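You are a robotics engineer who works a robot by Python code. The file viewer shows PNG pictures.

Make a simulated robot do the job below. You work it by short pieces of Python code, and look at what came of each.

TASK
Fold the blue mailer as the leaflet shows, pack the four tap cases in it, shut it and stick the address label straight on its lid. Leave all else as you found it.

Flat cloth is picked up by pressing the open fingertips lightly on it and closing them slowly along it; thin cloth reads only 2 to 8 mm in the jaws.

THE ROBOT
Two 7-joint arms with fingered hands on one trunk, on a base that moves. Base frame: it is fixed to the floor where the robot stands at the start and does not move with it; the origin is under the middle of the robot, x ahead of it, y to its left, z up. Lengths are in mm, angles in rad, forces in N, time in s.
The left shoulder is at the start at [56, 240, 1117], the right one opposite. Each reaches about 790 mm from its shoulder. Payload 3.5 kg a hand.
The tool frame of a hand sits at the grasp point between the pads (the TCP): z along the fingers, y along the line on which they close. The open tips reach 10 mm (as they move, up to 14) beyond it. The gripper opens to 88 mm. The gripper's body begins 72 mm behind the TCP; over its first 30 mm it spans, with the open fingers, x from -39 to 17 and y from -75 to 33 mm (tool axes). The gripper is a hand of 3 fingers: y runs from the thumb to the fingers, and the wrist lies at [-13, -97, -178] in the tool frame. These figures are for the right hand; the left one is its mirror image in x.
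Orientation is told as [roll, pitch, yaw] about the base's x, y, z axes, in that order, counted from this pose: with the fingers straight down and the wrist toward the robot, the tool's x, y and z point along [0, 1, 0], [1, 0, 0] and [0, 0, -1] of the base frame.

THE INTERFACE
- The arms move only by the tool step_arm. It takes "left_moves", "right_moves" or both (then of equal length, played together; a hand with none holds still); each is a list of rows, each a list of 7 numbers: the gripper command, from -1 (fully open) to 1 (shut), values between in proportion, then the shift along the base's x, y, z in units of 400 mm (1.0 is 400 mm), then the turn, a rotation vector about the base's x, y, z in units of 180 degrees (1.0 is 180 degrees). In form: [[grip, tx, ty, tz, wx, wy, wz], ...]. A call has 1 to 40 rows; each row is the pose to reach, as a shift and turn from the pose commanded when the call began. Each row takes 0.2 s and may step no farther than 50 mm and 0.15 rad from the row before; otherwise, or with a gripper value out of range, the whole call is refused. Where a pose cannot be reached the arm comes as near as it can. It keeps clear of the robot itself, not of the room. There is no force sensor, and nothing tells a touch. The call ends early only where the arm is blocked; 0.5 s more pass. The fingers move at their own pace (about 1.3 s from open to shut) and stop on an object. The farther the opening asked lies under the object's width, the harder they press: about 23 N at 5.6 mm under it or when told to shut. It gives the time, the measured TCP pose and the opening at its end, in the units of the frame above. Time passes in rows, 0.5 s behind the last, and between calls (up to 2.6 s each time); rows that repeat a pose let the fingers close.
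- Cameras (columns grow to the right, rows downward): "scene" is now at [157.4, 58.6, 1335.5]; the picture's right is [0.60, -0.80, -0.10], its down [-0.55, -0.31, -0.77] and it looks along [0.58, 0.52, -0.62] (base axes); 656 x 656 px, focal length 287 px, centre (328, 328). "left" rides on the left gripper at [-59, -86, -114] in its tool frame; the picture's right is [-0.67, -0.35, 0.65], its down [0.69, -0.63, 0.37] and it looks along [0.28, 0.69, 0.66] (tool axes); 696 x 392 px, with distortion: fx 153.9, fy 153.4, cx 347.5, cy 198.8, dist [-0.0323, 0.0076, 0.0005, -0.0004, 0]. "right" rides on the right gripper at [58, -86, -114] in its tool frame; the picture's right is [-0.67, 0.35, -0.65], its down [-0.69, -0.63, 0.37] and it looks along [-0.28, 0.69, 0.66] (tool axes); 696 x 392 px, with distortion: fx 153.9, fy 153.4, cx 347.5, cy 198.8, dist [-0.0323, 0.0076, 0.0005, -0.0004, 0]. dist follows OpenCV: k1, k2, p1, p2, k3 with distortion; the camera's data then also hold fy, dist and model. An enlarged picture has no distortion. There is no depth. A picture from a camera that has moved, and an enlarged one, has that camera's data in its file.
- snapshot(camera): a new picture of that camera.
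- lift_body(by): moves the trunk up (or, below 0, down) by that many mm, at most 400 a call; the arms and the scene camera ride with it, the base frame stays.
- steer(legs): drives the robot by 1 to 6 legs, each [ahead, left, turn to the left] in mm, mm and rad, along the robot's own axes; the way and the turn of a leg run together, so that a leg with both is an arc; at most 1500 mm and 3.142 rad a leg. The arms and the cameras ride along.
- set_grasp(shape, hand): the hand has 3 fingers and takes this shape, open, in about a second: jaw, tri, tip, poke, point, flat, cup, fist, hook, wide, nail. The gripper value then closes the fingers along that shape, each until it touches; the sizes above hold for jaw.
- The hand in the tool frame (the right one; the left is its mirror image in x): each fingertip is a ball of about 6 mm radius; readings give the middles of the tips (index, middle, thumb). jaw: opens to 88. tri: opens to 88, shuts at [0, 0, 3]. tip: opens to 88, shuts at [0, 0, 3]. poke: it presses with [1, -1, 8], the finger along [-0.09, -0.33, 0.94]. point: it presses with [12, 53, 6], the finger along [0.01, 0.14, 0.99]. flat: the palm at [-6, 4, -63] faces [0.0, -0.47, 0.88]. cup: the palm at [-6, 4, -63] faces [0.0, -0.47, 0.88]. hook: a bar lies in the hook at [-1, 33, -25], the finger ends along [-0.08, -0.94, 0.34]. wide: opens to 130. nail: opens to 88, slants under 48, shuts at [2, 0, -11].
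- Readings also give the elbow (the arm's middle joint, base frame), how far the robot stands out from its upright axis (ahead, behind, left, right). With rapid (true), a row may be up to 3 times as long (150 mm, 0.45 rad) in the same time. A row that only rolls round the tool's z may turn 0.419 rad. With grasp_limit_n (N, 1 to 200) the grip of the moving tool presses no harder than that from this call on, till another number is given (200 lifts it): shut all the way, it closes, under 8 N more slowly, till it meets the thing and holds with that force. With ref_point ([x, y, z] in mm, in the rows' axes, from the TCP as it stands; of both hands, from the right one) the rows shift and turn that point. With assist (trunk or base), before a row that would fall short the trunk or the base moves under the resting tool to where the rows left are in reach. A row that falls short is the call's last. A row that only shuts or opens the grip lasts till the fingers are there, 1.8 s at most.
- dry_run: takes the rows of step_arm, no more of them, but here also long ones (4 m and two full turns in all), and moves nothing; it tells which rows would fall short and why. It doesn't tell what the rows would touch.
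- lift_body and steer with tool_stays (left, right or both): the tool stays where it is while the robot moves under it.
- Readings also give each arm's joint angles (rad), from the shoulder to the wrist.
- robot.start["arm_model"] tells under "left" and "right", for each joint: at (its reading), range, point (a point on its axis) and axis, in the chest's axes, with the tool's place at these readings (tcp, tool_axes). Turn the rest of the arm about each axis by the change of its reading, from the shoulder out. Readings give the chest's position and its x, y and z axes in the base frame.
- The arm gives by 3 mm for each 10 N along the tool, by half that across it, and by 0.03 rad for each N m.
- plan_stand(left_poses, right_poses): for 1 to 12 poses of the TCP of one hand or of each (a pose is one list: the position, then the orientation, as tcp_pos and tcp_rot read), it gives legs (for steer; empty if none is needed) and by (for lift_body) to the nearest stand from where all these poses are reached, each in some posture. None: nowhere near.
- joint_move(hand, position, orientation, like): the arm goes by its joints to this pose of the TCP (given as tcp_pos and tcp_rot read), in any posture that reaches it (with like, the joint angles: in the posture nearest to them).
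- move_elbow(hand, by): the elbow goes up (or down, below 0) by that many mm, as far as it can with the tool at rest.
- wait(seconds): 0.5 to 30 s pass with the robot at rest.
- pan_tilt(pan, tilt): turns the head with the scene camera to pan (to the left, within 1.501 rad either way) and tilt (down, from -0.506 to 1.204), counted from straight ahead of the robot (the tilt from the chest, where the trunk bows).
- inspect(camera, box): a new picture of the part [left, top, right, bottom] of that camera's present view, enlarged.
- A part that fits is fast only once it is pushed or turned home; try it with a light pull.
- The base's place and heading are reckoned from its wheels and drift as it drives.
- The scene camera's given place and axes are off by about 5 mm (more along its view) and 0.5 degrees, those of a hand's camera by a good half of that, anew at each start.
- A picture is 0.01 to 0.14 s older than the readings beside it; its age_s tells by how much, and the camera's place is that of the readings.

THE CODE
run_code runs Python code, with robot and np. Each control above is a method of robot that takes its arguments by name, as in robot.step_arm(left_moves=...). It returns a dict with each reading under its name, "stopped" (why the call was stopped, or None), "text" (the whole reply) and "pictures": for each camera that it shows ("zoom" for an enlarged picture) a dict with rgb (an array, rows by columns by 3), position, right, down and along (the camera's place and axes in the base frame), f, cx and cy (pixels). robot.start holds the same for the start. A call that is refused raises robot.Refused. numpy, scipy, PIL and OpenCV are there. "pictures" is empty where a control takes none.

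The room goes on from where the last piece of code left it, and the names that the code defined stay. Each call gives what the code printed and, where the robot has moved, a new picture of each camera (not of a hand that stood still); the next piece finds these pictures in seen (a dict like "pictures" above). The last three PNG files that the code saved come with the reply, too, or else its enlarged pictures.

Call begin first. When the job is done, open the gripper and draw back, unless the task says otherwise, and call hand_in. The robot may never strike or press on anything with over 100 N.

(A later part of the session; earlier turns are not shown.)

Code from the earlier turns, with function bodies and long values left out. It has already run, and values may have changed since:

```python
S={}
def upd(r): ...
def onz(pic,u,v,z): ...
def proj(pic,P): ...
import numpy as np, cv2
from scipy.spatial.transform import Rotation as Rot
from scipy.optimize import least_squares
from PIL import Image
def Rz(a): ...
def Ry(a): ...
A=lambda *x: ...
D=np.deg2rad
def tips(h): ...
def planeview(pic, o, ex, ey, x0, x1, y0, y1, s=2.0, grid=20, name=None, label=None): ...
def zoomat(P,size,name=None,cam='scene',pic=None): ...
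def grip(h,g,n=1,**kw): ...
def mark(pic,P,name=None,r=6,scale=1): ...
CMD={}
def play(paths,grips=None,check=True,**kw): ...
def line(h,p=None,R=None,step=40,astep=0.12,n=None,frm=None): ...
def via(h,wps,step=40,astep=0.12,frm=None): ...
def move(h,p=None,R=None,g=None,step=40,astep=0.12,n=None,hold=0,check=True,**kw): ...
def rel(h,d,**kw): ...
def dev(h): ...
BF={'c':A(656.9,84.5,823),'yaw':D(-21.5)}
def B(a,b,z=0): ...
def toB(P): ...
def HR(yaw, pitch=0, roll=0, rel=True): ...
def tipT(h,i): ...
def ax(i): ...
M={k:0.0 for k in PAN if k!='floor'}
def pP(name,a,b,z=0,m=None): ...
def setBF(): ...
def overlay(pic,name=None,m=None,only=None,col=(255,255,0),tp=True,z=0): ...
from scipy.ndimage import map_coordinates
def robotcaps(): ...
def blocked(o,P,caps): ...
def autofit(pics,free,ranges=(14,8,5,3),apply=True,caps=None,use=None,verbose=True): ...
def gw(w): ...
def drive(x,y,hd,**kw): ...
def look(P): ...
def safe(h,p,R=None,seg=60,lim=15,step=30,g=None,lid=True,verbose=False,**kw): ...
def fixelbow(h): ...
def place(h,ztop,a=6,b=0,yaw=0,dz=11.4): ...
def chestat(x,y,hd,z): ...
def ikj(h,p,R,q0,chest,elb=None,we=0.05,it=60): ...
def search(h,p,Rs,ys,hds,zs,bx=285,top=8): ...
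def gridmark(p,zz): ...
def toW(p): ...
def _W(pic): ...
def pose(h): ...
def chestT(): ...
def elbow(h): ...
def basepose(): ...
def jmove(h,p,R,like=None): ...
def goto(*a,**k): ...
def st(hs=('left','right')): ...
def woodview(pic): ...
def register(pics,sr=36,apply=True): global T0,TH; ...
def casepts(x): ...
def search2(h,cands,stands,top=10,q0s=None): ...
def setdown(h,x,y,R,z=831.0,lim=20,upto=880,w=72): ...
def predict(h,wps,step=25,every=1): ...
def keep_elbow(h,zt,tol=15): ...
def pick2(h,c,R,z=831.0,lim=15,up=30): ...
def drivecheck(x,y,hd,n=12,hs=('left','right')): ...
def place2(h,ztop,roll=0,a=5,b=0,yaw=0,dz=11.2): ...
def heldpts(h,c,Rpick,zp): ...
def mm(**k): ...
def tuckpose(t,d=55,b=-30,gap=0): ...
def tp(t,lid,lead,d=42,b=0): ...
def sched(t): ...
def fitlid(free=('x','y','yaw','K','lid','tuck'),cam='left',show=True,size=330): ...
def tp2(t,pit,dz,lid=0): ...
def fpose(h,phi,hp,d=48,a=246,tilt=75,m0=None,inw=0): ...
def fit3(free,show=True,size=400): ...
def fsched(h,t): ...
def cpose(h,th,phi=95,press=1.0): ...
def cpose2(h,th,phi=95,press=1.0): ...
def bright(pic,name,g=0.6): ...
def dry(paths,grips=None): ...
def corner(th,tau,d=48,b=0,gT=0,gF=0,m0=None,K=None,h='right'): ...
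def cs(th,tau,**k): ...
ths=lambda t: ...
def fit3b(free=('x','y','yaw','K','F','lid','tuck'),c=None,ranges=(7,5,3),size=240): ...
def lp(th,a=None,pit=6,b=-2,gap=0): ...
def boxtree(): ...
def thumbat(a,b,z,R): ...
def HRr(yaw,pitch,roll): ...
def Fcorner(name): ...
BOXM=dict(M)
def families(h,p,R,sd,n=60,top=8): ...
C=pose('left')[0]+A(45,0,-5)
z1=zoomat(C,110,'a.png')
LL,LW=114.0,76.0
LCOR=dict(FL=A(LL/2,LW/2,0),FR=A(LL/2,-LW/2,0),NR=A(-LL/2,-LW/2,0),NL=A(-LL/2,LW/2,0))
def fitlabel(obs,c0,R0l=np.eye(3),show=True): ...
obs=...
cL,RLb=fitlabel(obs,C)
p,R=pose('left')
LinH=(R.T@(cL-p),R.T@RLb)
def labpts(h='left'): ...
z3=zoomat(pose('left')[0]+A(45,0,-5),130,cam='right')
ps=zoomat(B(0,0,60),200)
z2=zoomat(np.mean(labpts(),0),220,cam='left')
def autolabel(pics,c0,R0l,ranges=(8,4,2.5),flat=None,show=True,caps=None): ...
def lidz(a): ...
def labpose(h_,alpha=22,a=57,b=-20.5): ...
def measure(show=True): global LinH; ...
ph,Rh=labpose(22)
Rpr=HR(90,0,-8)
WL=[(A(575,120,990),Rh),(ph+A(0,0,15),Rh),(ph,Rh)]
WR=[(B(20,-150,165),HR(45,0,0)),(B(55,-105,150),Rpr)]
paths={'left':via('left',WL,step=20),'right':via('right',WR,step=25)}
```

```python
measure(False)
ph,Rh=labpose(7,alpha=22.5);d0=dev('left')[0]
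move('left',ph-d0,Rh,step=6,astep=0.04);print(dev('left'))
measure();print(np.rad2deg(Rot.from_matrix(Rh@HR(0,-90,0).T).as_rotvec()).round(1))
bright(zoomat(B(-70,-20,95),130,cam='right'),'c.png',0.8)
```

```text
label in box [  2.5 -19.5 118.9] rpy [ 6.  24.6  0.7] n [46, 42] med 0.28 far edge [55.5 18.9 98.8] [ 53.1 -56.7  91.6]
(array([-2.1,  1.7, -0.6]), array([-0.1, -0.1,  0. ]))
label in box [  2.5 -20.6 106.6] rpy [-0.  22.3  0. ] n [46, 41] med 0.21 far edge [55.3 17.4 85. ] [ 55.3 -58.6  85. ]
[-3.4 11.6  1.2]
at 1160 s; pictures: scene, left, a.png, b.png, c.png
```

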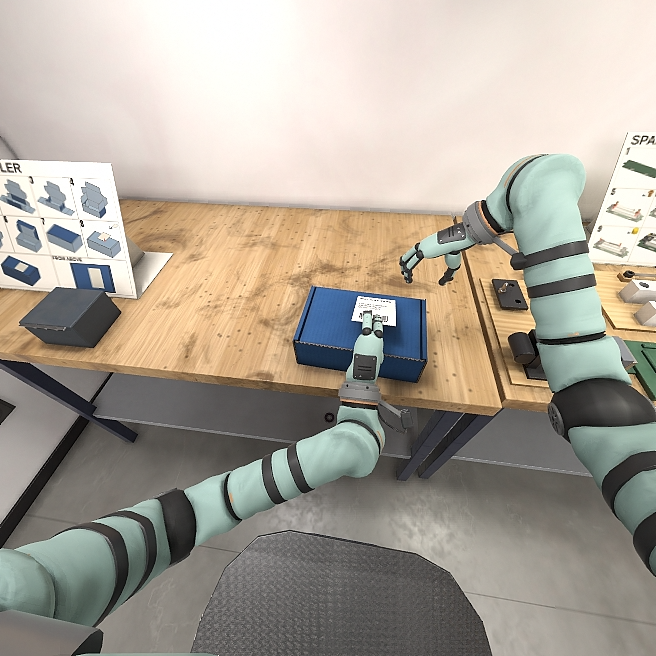

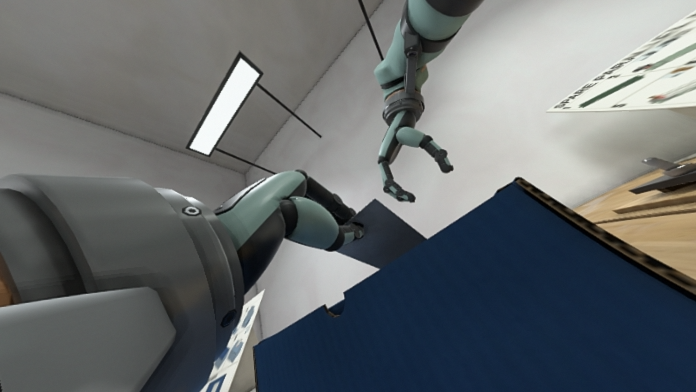

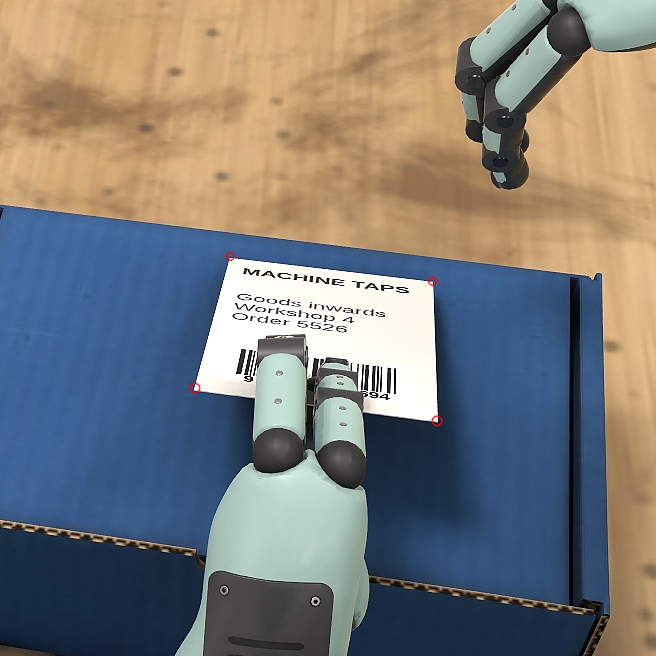

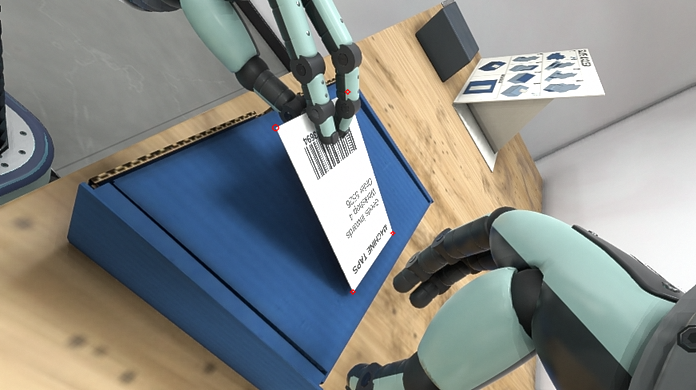

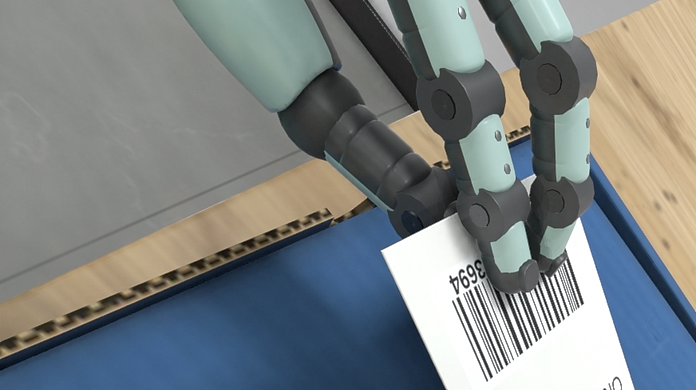

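```python
rel('left',1.7*ax(0)+A(0,0,-5),step=3,check=False);c,Rl=measure(False)
fe=toB(c+Rl@A(LL/2,0,0));print(fe)
rel('left',(57-fe[0])*ax(0)+(-20.5-fe[1])*ax(1)+A(0,0,lidz(57)-fe[2]-0.8),step=2,check=False);print(dev('left'))
measure();bright(zoomat(B(50,-20,80),130,cam='right'),'c.png',0.8)
```

```text
label in box [  4.7 -20.5 101.5] rpy [ 0.2 22.3  0. ] n [46, 42] med 0.21 far edge [57.4 17.6 80. ] [ 57.4 -58.4  79.7]
[ 57.41012652 -20.43784262  79.83144622]
(array([-1.2,  2.7,  0.2]), array([-0.1, -0.1,  0.2]))
label in box [  4.9 -20.6  98.7] rpy [-0.  21.6  0. ] n [46, 41] med 0.21 far edge [57.9 17.4 77.7] [ 57.9 -58.6  77.8]
at 1162 s; pictures: scene, left, a.png, b.png, c.png
```

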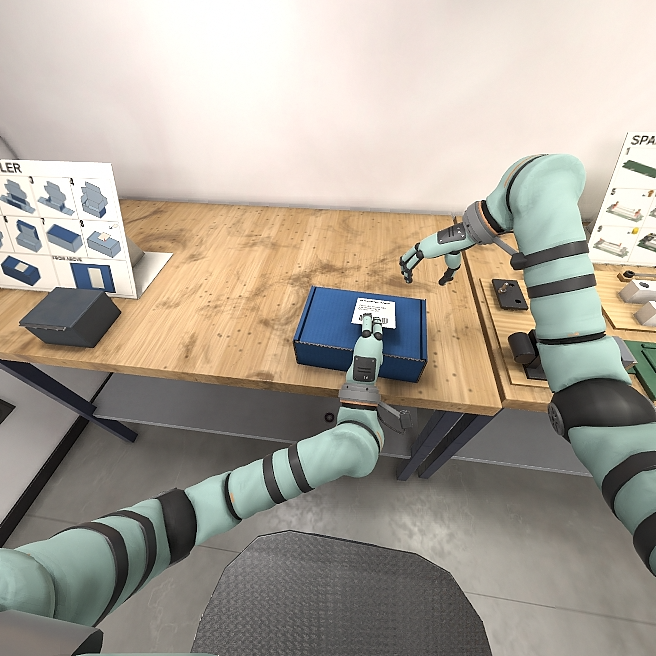

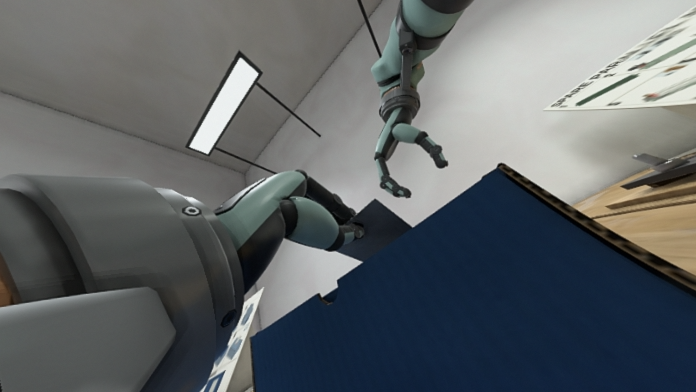

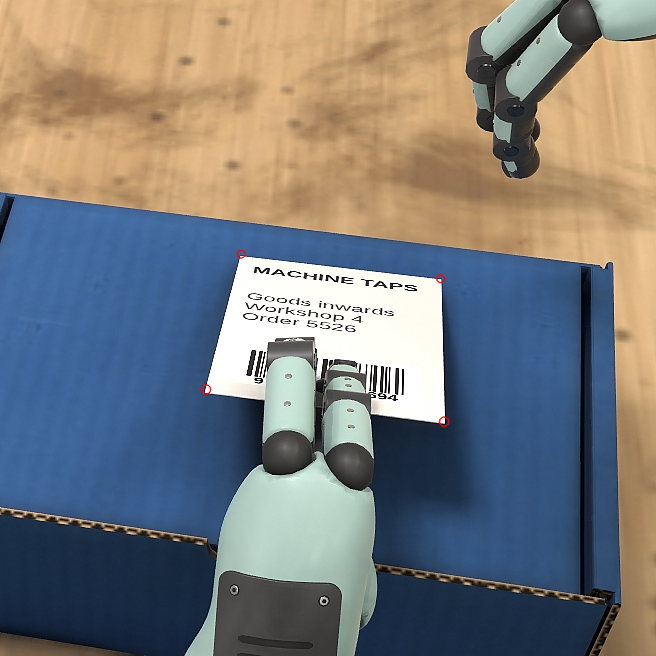

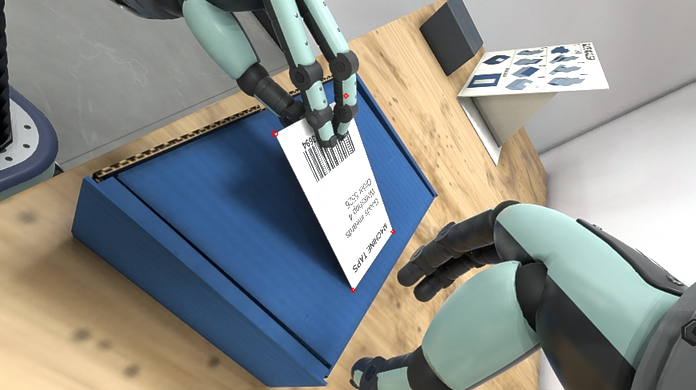

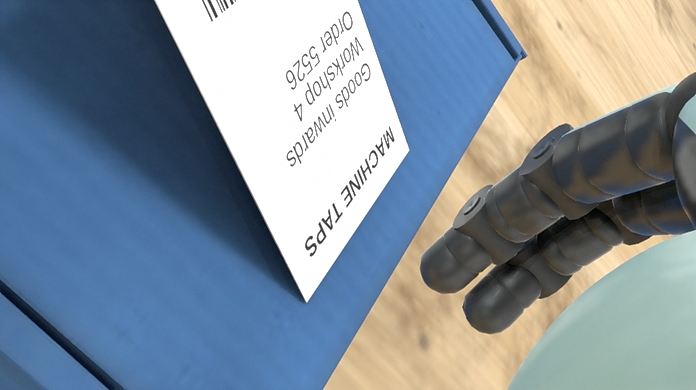

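```python
Rpr=HR(85.2,0,0);tt=(tipT('right',0)+tipT('right',2))/2;print(S['right_fingertips'])
def rp(a,b,z): return B(a,b,z)-Rpr@tt
predict('right',[(rp(54,-20.5,115),Rpr),(rp(52.7,-20.5,84),Rpr)])
play({'right':via('right',[(rp(56,-30,118),Rpr,25),(rp(53,-20.5,100),Rpr,10)])});d0=dev('right')[0]
move('right',rp(52.7,-20.5,90)-d0,Rpr,step=5);d1=dev('right')[0];print(d0,d1,toB(tips('right')).round(1))
move('right',rp(52.7,-20.5,83.7)-d0,Rpr,step=2);print(dev('right'),toB(tips('right')).round(1))
measure()
```

```text
[[4.8, 27.4, 2.6], [-9.6, 29.1, 3.5], [-0.5, -29.9, 1.7]]
[686. -72. 940.] worst (39, 'lid', 'thumb') end (39, 'lid', 'thumb') err 0.0 [ 1.24  0.15 -0.15  1.06  1.58 -2.01 -0.18] [ 440. -275. 1012.] margin 0.55
[685. -72. 909.] worst (8, 'lid', 'thumb') end (8, 'lid', 'thumb') err 0.0 [ 1.18  0.13 -0.15  1.05  1.53 -1.95 -0.25] [ 433. -275.  997.] margin 0.53
[-0.3  2.3  0.1] [-0.4  1.2  0.2] [[ 52.4   7.2  89.7]
 [ 66.8   7.7  88.8]
 [ 52.9 -50.3  90.6]]
(array([-0.7,  1.6,  5.1]), array([-0.1, -0. ,  0.1])) [[ 52.3   9.1  88. ]
 [ 66.5   8.1  87.4]
 [ 52.4 -49.8  87.8]]
label in box [  4.2 -20.4  98.1] rpy [ 1.  21.6  0.3] n [31, 23] med 0.16 far edge [57.2 17.9 77.7] [ 57.2 -58.1  76.5]
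at 1165 s; pictures: scene, right, a.png, b.png
```

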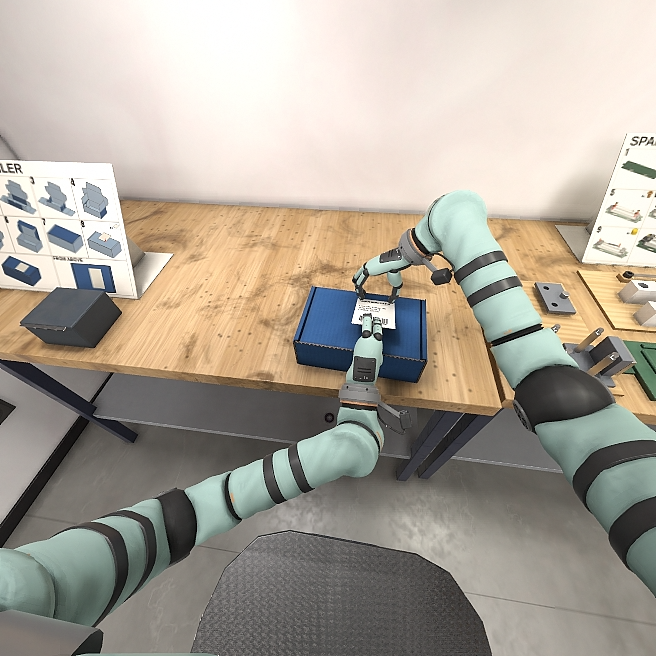

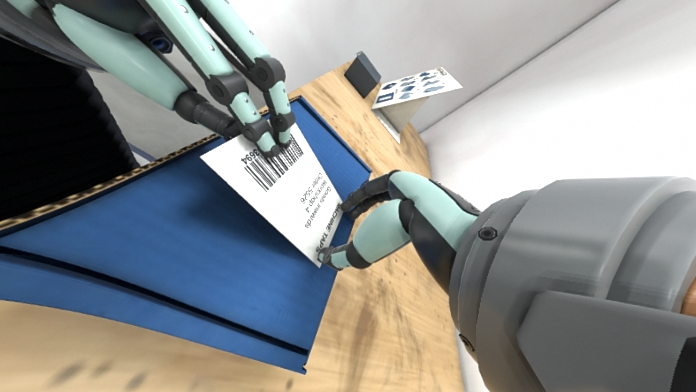

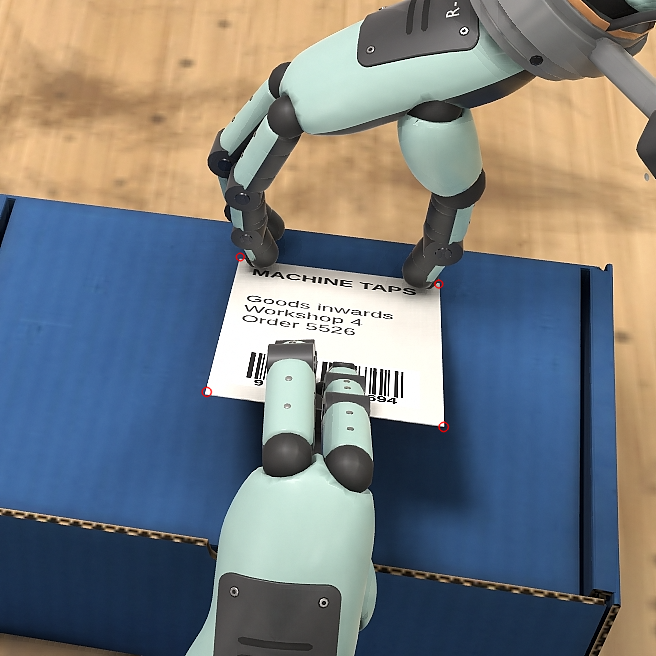

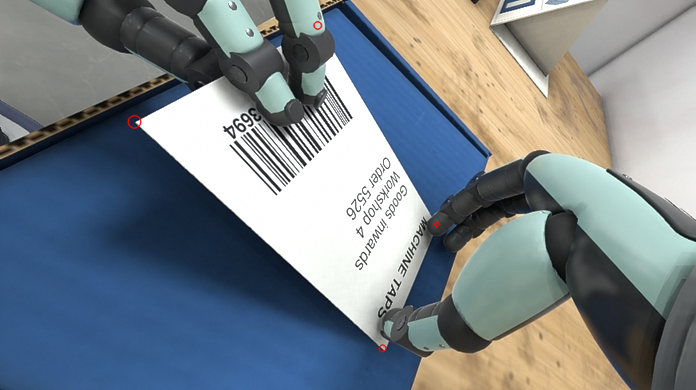

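```python
p,R=CMD['left']
play({'left':line('left',p+A(0,0,4),R,n=4)},grips={'left':[gw(16)]},check=False,grasp_limit_n=200);print(S['left_width'],dev('left'),dev('right'))
bright(zoomat(B(-20,-20,95),330,cam='right'),'a.png',0.9)
rel('left',-32*ax(0)+A(0,0,-2),step=3,check=False);print(dev('right'),toB(tips('right')).round(1))
bright(zoomat(B(-10,-20,80),380,cam='right'),'b.png',0.9);zs=zoomat(B(0,-20,77),150,'c.png')
```

```text
18.3 (array([-1.5,  3. , -0.9]), array([-0.1, -0.1,  0.1])) (array([-0.2,  0.9,  4.5]), array([0.2, 0.1, 0.1]))
(array([-1.3,  2.2,  0.2]), array([0.1, 0.1, 0. ])) [[ 50.8   9.5  83.2]
 [ 65.9   8.6  82.5]
 [ 51.7 -49.8  84.5]]
at 1169 s; pictures: scene, right, left, a.png, b.png, c.png
```

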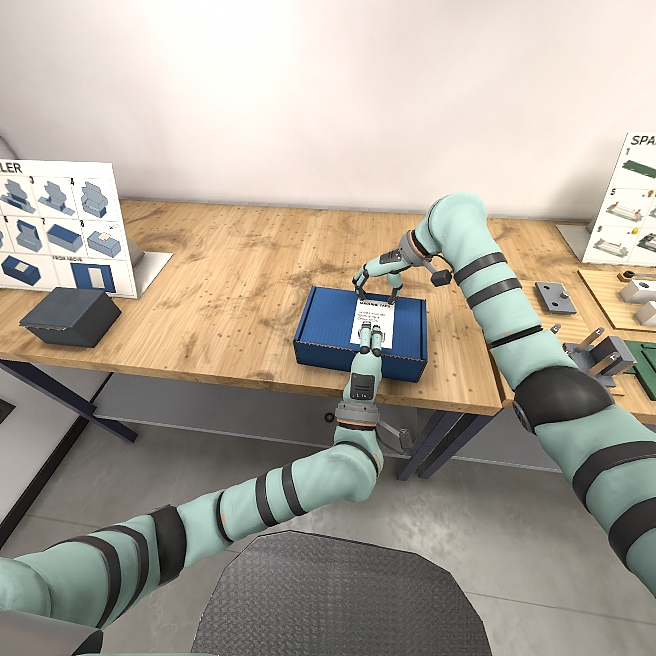

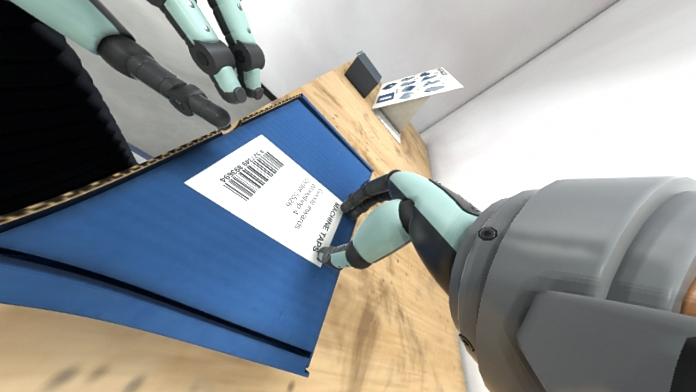

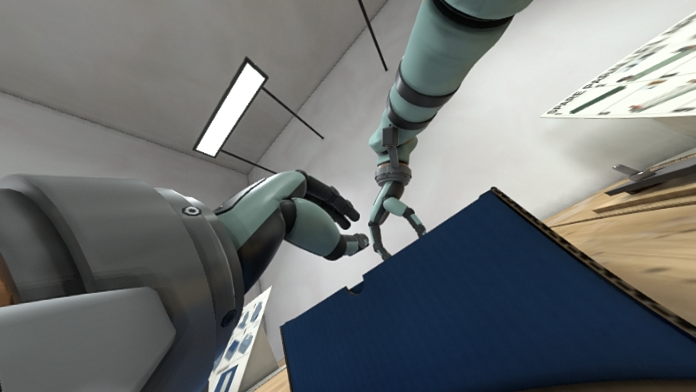

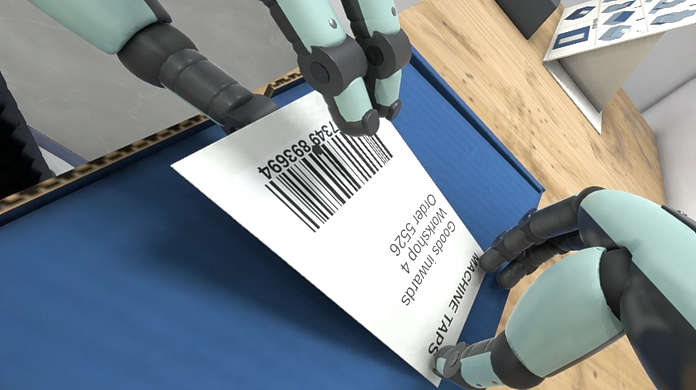

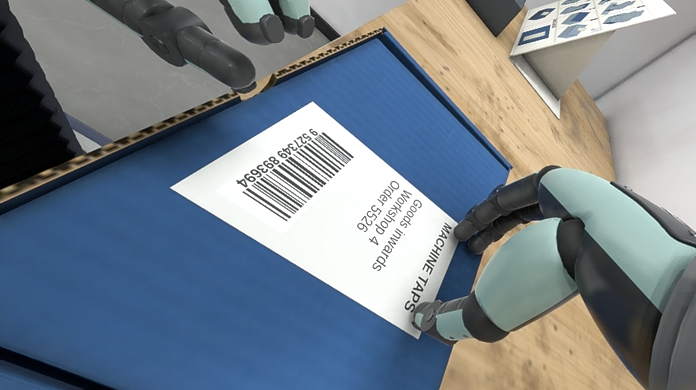

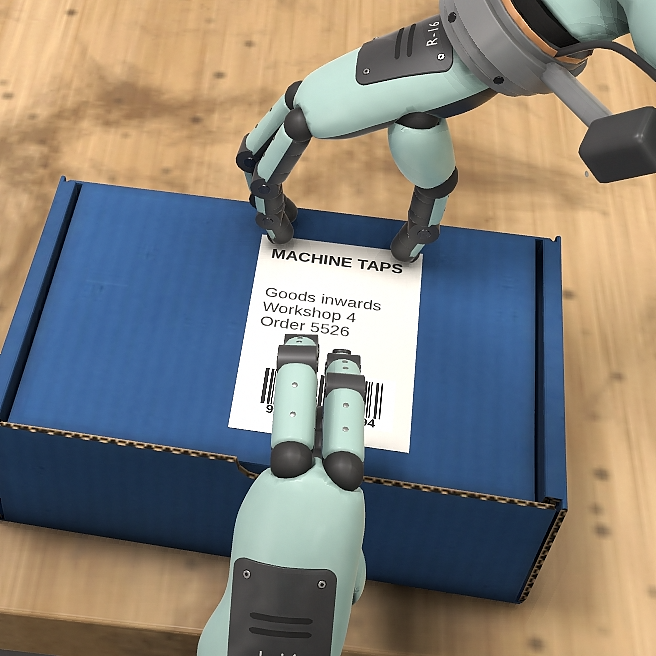

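```python
rel('left',-35*ax(0)+A(0,0,15),step=12)
safe('left',A(520,150,975),HR(0,-75,0,rel=False),lim=5)
def presslabel(a,b,R=None,T=None,depth=4.5,dwell=1.2):
    R=Rpr if R is None else R;T=tt if T is None else T;f=lambda z:B(a,b,lidz(a)+z)-R@T
    move('right',f(20),R,step=20);move('right',f(11),R,step=5,check=False);d0=dev('right')[0]
    move('right',f(7-depth)-d0,R,step=2.5,check=False);d1=dev('right')[0];upd(robot.wait(seconds=dwell))
    print(a,b,'give',(d1-d0).round(1),toB(tips('right'))[:,2].round(1));move('right',f(20),R,step=8,check=False)
rel('right',[0,0,-4],step=2,check=False);print(dev('right'));upd(robot.wait(seconds=1));rel('right',[0,0,18],step=6,check=False)
for a in(28,0,-28,-48): presslabel(a,-20.5)
rel('right',[0,0,25],step=15)
zs=zoomat(B(0,-20,77),150);zr=zoomat(B(0,-20,77),380,cam='right');Rl0=Rz(BF['yaw'])@Ry(D(-2))
c,Rl=autolabel([zs,zr],B(0,-20.5,lidz(0)),Rl0);Q=[c+Rl@LCOR[k] for k in LCOR];mark(zs,Q,'a.png',1.5);mark(zr,Q,'b.png',1.5)
```

```text
left at [517. 152. 975.] min clearance (45, 'lid', 'thumb') elbow [160. 401. 927.]
(array([-1.5,  2.6,  4.4]), array([ 0.4, -0.3,  0. ]))
28 -20.5 give [-1.6  1.1  5.5] [84.3 83.3 84.1]
0 -20.5 give [-1.2  2.6  5.7] [82.9 82.4 82.2]
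-28 -20.5 give [0.5 3.6 5.8] [82.3 81.8 81.7]
-48 -20.5 give [-1.7 -0.7  6.1] [82.9 81.2 82.1]
label in box [ -1.2 -20.5  82.1] rpy [  0.4 -11.1   0.3] n [18, 24] med 0.14 far edge [54.5 17.8 93.3] [ 55.  -58.2  92.8]
at 1199 s; pictures: scene, right, left, a.png, b.png
```

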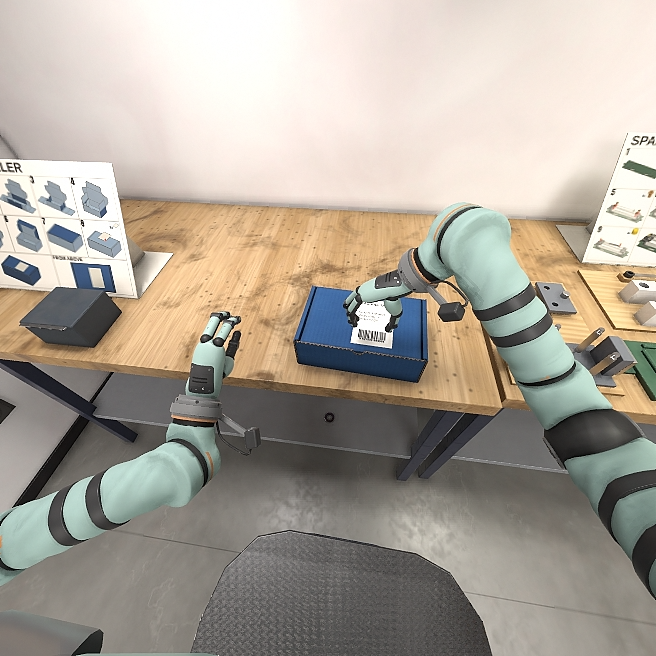

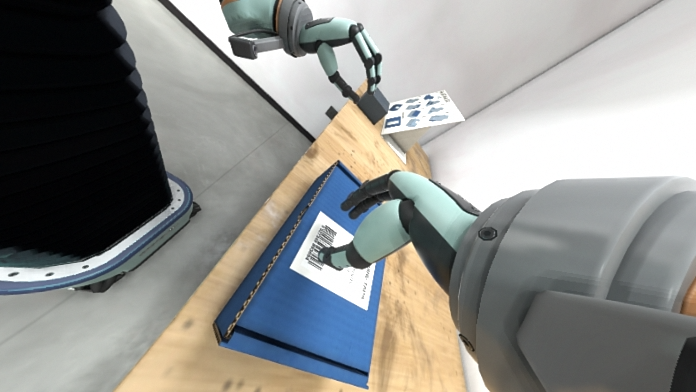

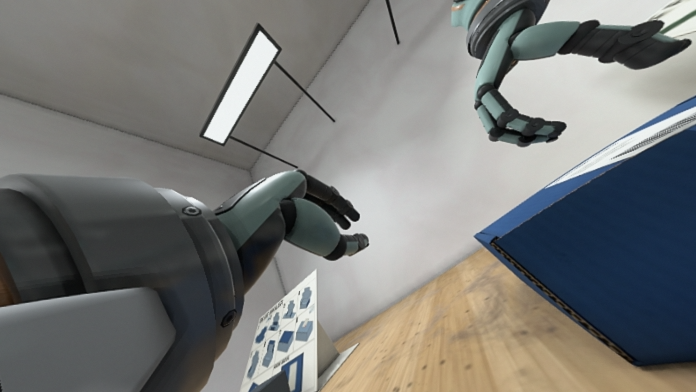

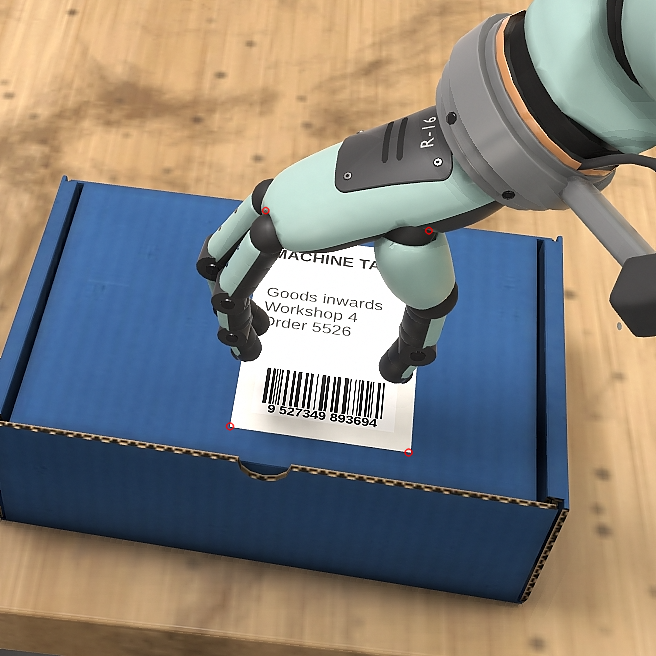

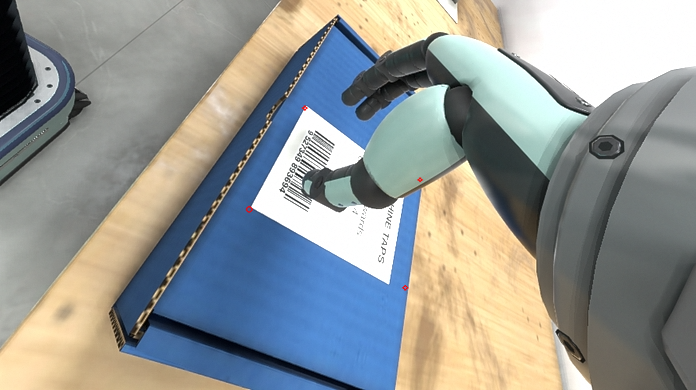

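```python
grip('right',gw(8),5);print(S['right_fingertips'])
Rc=HR(90,0,0);tc=np.mean([tipT('right',i) for i in range(3)],0)
for a in(-42,-14,0,16,42): presslabel(a,-20.5,Rc,tc,depth=4.5,dwell=1.5)
rel('right',[0,0,35],step=15);grip('right',-1,3)
safe('right',B(20,-190,150),HR(60,0,0),lim=15)
zs=zoomat(B(0,0,70),175);zr=zoomat(B(0,-20,77),300,cam='right')
autofit([zs],['x','y','yaw','F'],(5,3),use=['F','sL','sR','floor','K'])
c,Rl=autolabel([zs,zr],B(0,-20.5,lidz(0)),Rz(BF['yaw'])@Ry(D(-2)),ranges=(5,3,2));Q=[c+Rl@LCOR[k] for k in LCOR];mark(zs,Q,'a.png',1.5);mark(zr,Q,'b.png',1.5)
planeview(zs,B(0,0,lidz(0)),-ax(1),ax(0)*np.cos(D(2))+A(0,0,np.sin(D(2))),-140,140,-100,100,3,20,'c.png');
```

```text
[[5.4, 10.1, 3.3], [-9.1, 10.1, 2.7], [-0.5, -9.9, 3.2]]
-42 -20.5 give [-0.6  1.1  5.5] [82.4 81.7 82.9]
-14 -20.5 give [-0.9  1.2  5.4] [82.8 83.1 83.8]
0 -20.5 give [-0.5  2.   4.3] [83.  83.1 83.1]
16 -20.5 give [-0.1  0.1  5. ] [82.9 83.1 83.3]
42 -20.5 give [0.3 1.2 4.5] [83.8 83.8 84.4]
right at [ 641. -239.  974.] min clearance (65, 'lid', 'thumb') elbow [ 386. -439.  987.]
{'x': 631.2, 'y': -49.9, 'yaw': -2.9, 'F': 89.3} n 56 med 0.13 inl {'F': 28, 'K': 2, 'sL': 12, 'sR': 12}
label in box [ -0.6 -20.8  74.3] rpy [ 0.6 -2.3  0.2] n [56, 56] med 0.31 far edge [56.3 17.4 77. ] [ 56.5 -58.6  76.2]
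at 1238 s; pictures: scene, right, a.png, b.png, c.png
```

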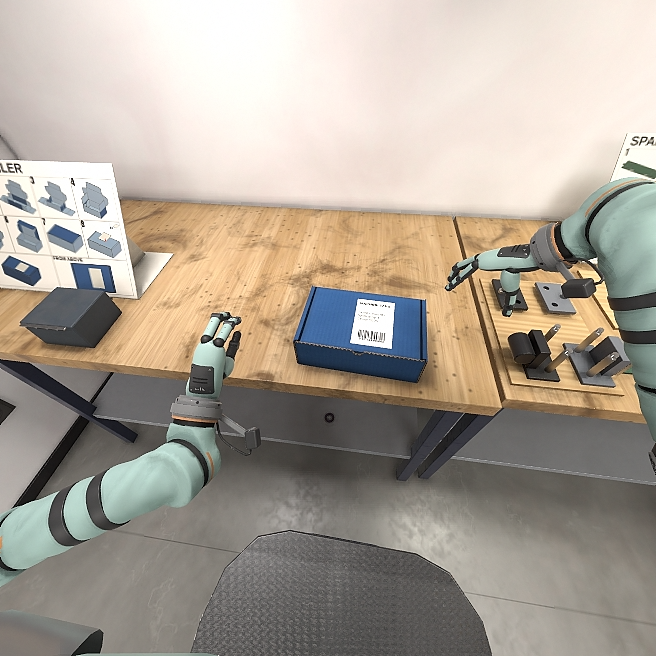

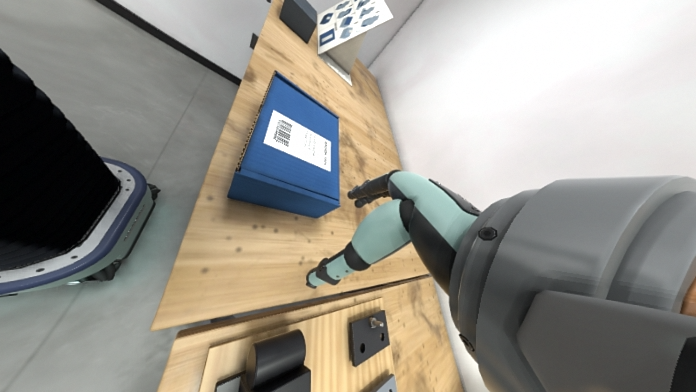

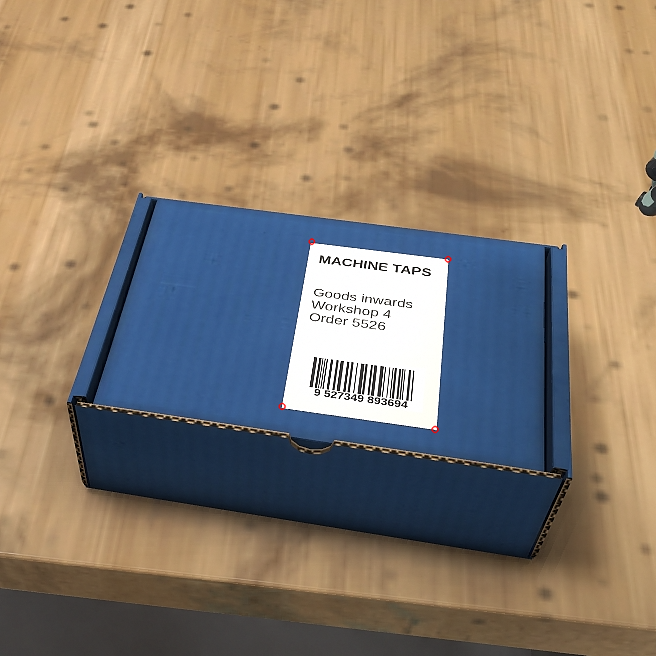

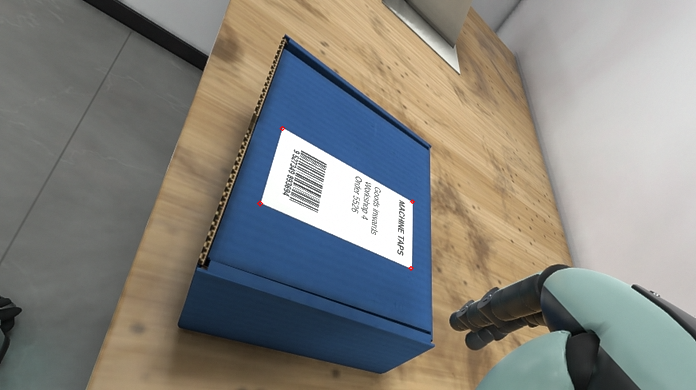

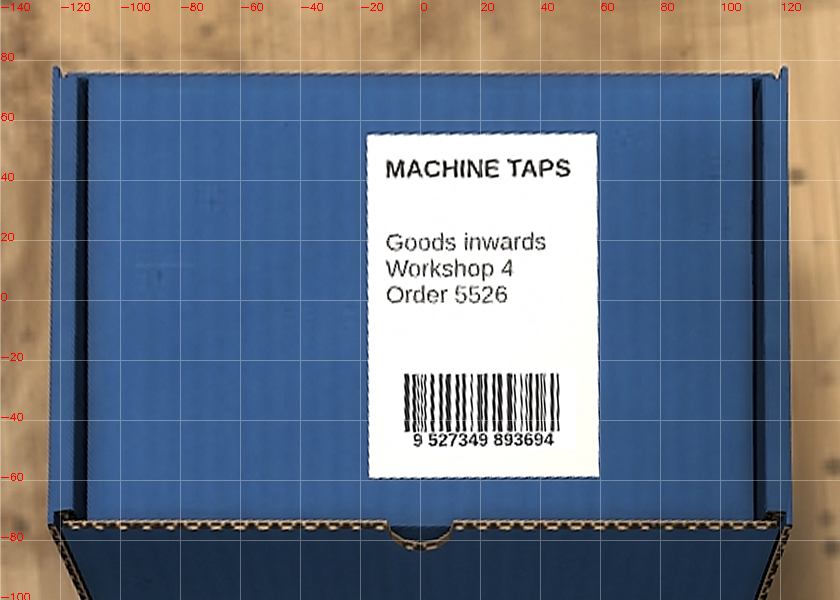

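```python
c_before=toB(c)
grip('right',gw(60),4);Rc=HR(90,0,0);T=tipT('right',2);f=lambda z:B(0,-22,lidz(0)+z)-Rc@T
safe('right',f(45),Rc,lim=5);move('right',f(11),Rc,step=8,check=False);d0=dev('right')[0]
move('right',f(4.2)-d0,Rc,step=2.5,check=False);print(dev('right')[0]-d0,toB(tips('right')).round(1))
grip('right',gw(44),5);print(dev('right')[0]-d0,toB(tips('right')).round(1),S['right_width'])
move('right',f(45),Rc,step=10,check=False);grip('right',-1,3)
safe('right',B(20,-190,150),HR(60,0,0),lim=15)
zs=zoomat(B(0,0,70),175);zr=zoomat(B(0,-20,77),300,cam='right')
autofit([zs],['x','y','yaw','F'],(5,3),use=['F','sL','sR','floor','K'])
c,Rl=autolabel([zs,zr],B(0,-20.5,lidz(0)),Rz(BF['yaw'])@Ry(D(-2)),ranges=(7,3,2));print('label shift',(toB(c)-c_before).round(2))
planeview(zs,B(0,0,lidz(0)),-ax(1),ax(0)*np.cos(D(2))+A(0,0,np.sin(D(2))),-140,140,-100,100,3,20,'c.png');
```

```text
right at [630. -35. 946.] min clearance (47, 'lid', 'thumb') elbow [ 435. -296. 1000.]
[0.  2.  2.7] [[ -5.6  51.6  81.2]
 [  8.6  51.   82.1]
 [ -0.6 -21.7  81.6]]
[-0.4  1.6  2.6] [[ -6.9  42.7  82.1]
 [  7.5  43.   82.6]
 [ -1.5 -17.9  82.8]] 47.4
right at [ 640. -239.  972.] min clearance (53, 'lid', 'fing') elbow [ 382. -449.  998.]
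{'x': 631.3, 'y': -49.8, 'yaw': -2.8, 'F': 89.2} n 56 med 0.13 inl {'F': 28, 'K': 2, 'sL': 12, 'sR': 12}
label in box [ -1.  -20.7  75.7] rpy [ 0.3 -2.1  0.3] n [56, 56] med 0.29 far edge [55.8 17.6 77.9] [ 56.2 -58.4  77.6]
label shift [-0.42  0.06  1.37]
at 1257 s; pictures: scene, right, c.png
```

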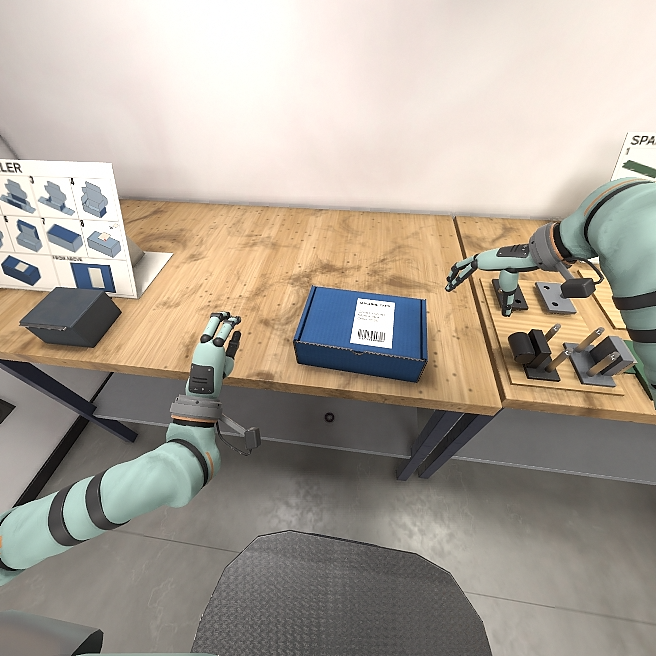

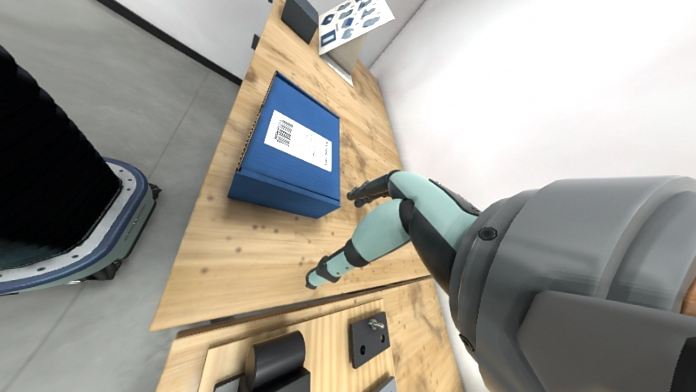

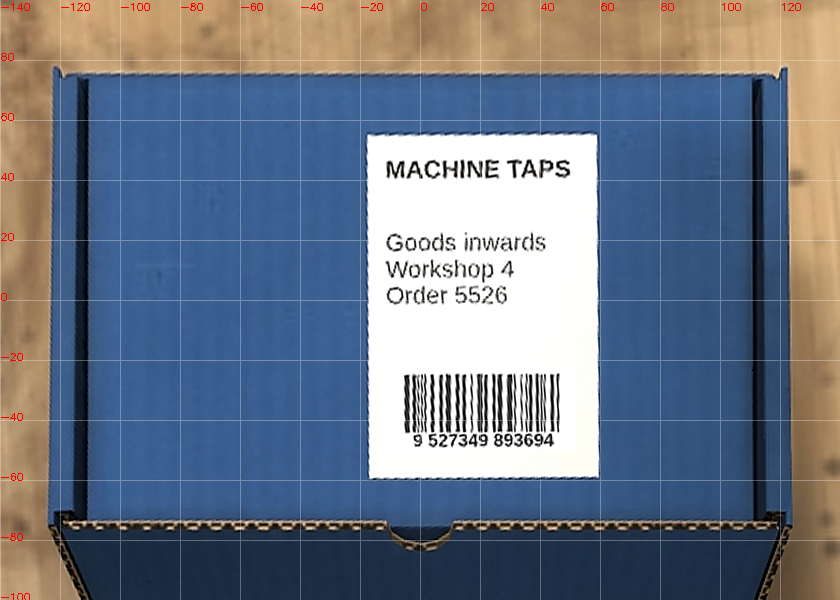

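```python
safe('right',A(590,-270,1010),HR(20,0,0,rel=False),lim=15)
grip('left',-1,3,grasp_limit_n=200)
drivecheck(-80,0,0,10)
drive(-80,0,0);look(A(680,150,860))
register([zoomat([850,300,820],260),zoomat([950,100,820],260)])
upd(robot.wait(seconds=30));st()
zs=zoomat(B(0,0,60),130);autofit([zs],['x','y','yaw','F'],(6,4,3),use=['F','sL','sR','floor','K']);bright(zs,'a.png',0.8)
zl=zoomat([720,680,920],260)
mark(zl,[A(697,519,821),A(697,941,821),A(838,519,1084),A(838,941,1084),A(534.5,539.7,892)],'b.png',4)
zn=zoomat([720,-600,860],260,'c.png')
```

```text
right at [ 589. -269. 1009.] min clearance (91, 'lid', 'fing') elbow [ 356. -508. 1029.]
[('left', (87, 'lid', 'thumb', np.float64(0.0))), ('right', (119, 'lid', 'fing', np.float64(0.67)))]
base [-83.   2.] -0.0
register: n 549 inliers 535 shift [2.6 0.7] at [990. 265.] rot deg 0.06
left [347.  212.4 975.1] [  0.2 -75.1  -0.2] w 78.9 jaw elb [-12. 461. 927.] q [ 0.08  0.9  -0.67  2.41  1.43  1.22 -1.78]
right [ 416.5 -208.3 1010. ] [-0.2 -0.1 19.9] w 87.0 jaw elb [ 184. -445. 1032.] q [ 0.91  0.95 -0.29  2.1   1.7  -2.02  1.24]
stopped None t 1301.5 base [-80.   1.] 0.1 chest [-6.500e+01 -1.000e+00  1.134e+03]
{'x': 634.2, 'y': -50.6, 'yaw': -2.8, 'F': 87.8} n 42 med 0.08 inl {'F': 28, 'K': 2, 'sR': 11}
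at 1303 s; pictures: scene, right, left, a.png, b.png, c.png
```

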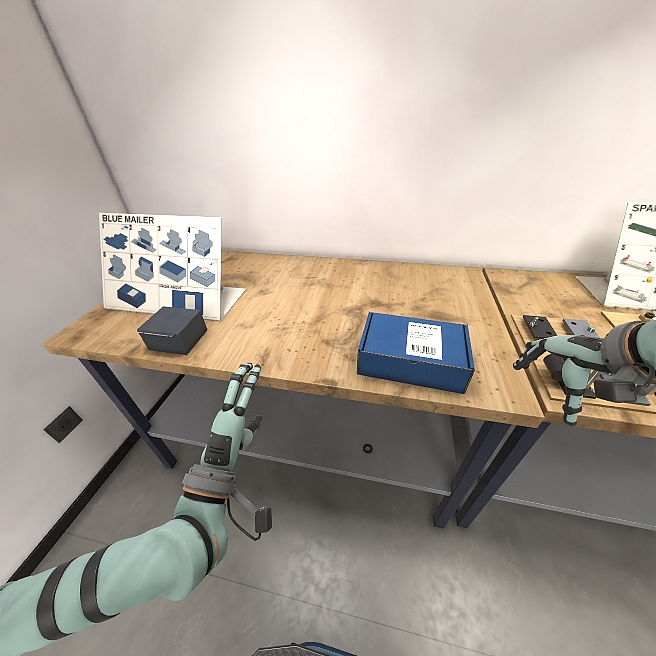

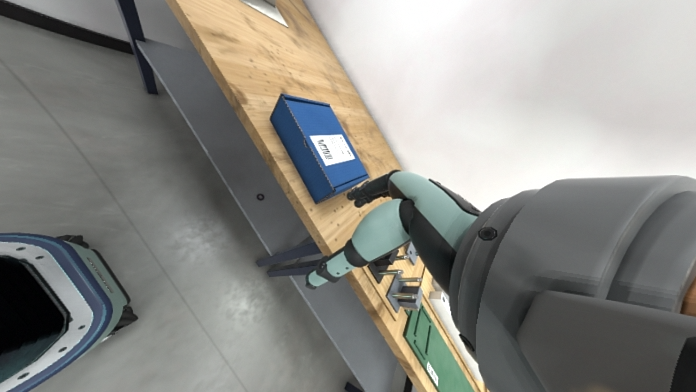

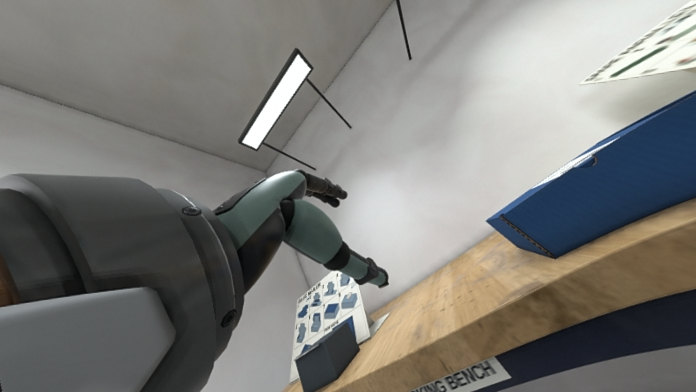

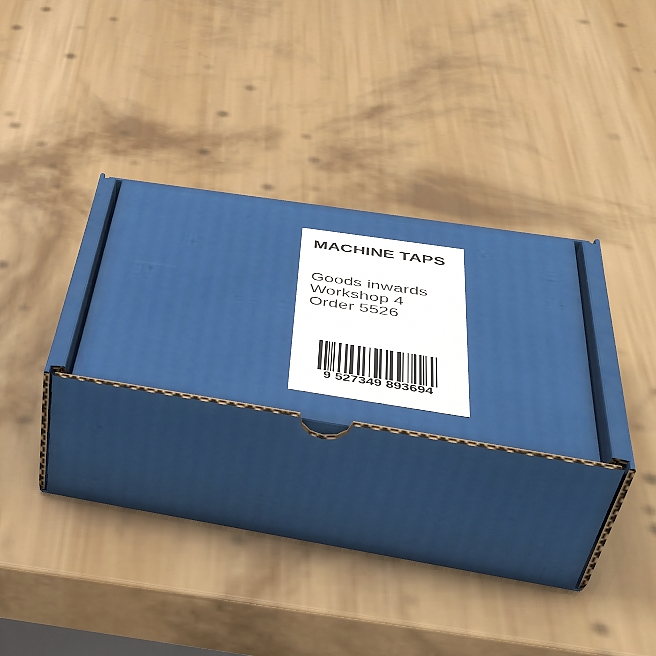

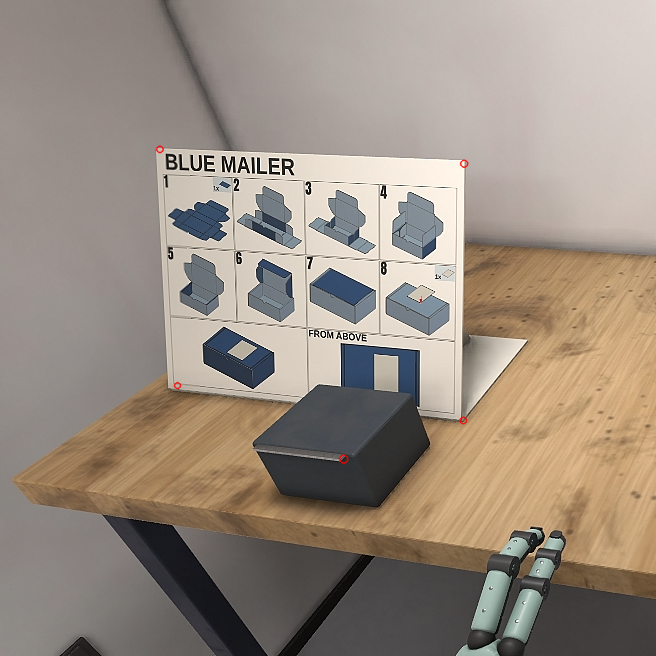

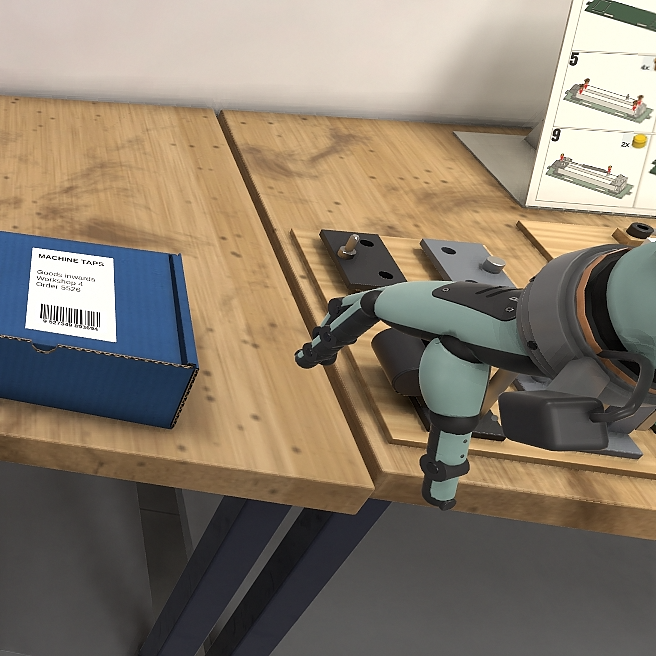

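```python
print('now: leaflet BL,BR',onz(zl,168,390,821).round(),onz(zl,462,421,821).round(),'table corner',onz(zl,13,482,820).round(),'dispenser foot',onz(zl,381,506,820).round())
p0=robot.start['pictures']['scene'];Image.fromarray(p0['rgb']).resize((1312,1312),Image.LANCZOS).save('a.png')
```

```text
now: leaflet BL,BR [686. 946. 821.] [696. 520. 821.] table corner [498. 975. 820.] dispenser foot [544. 531. 820.]
at 1303 s; pictures: a.png
```

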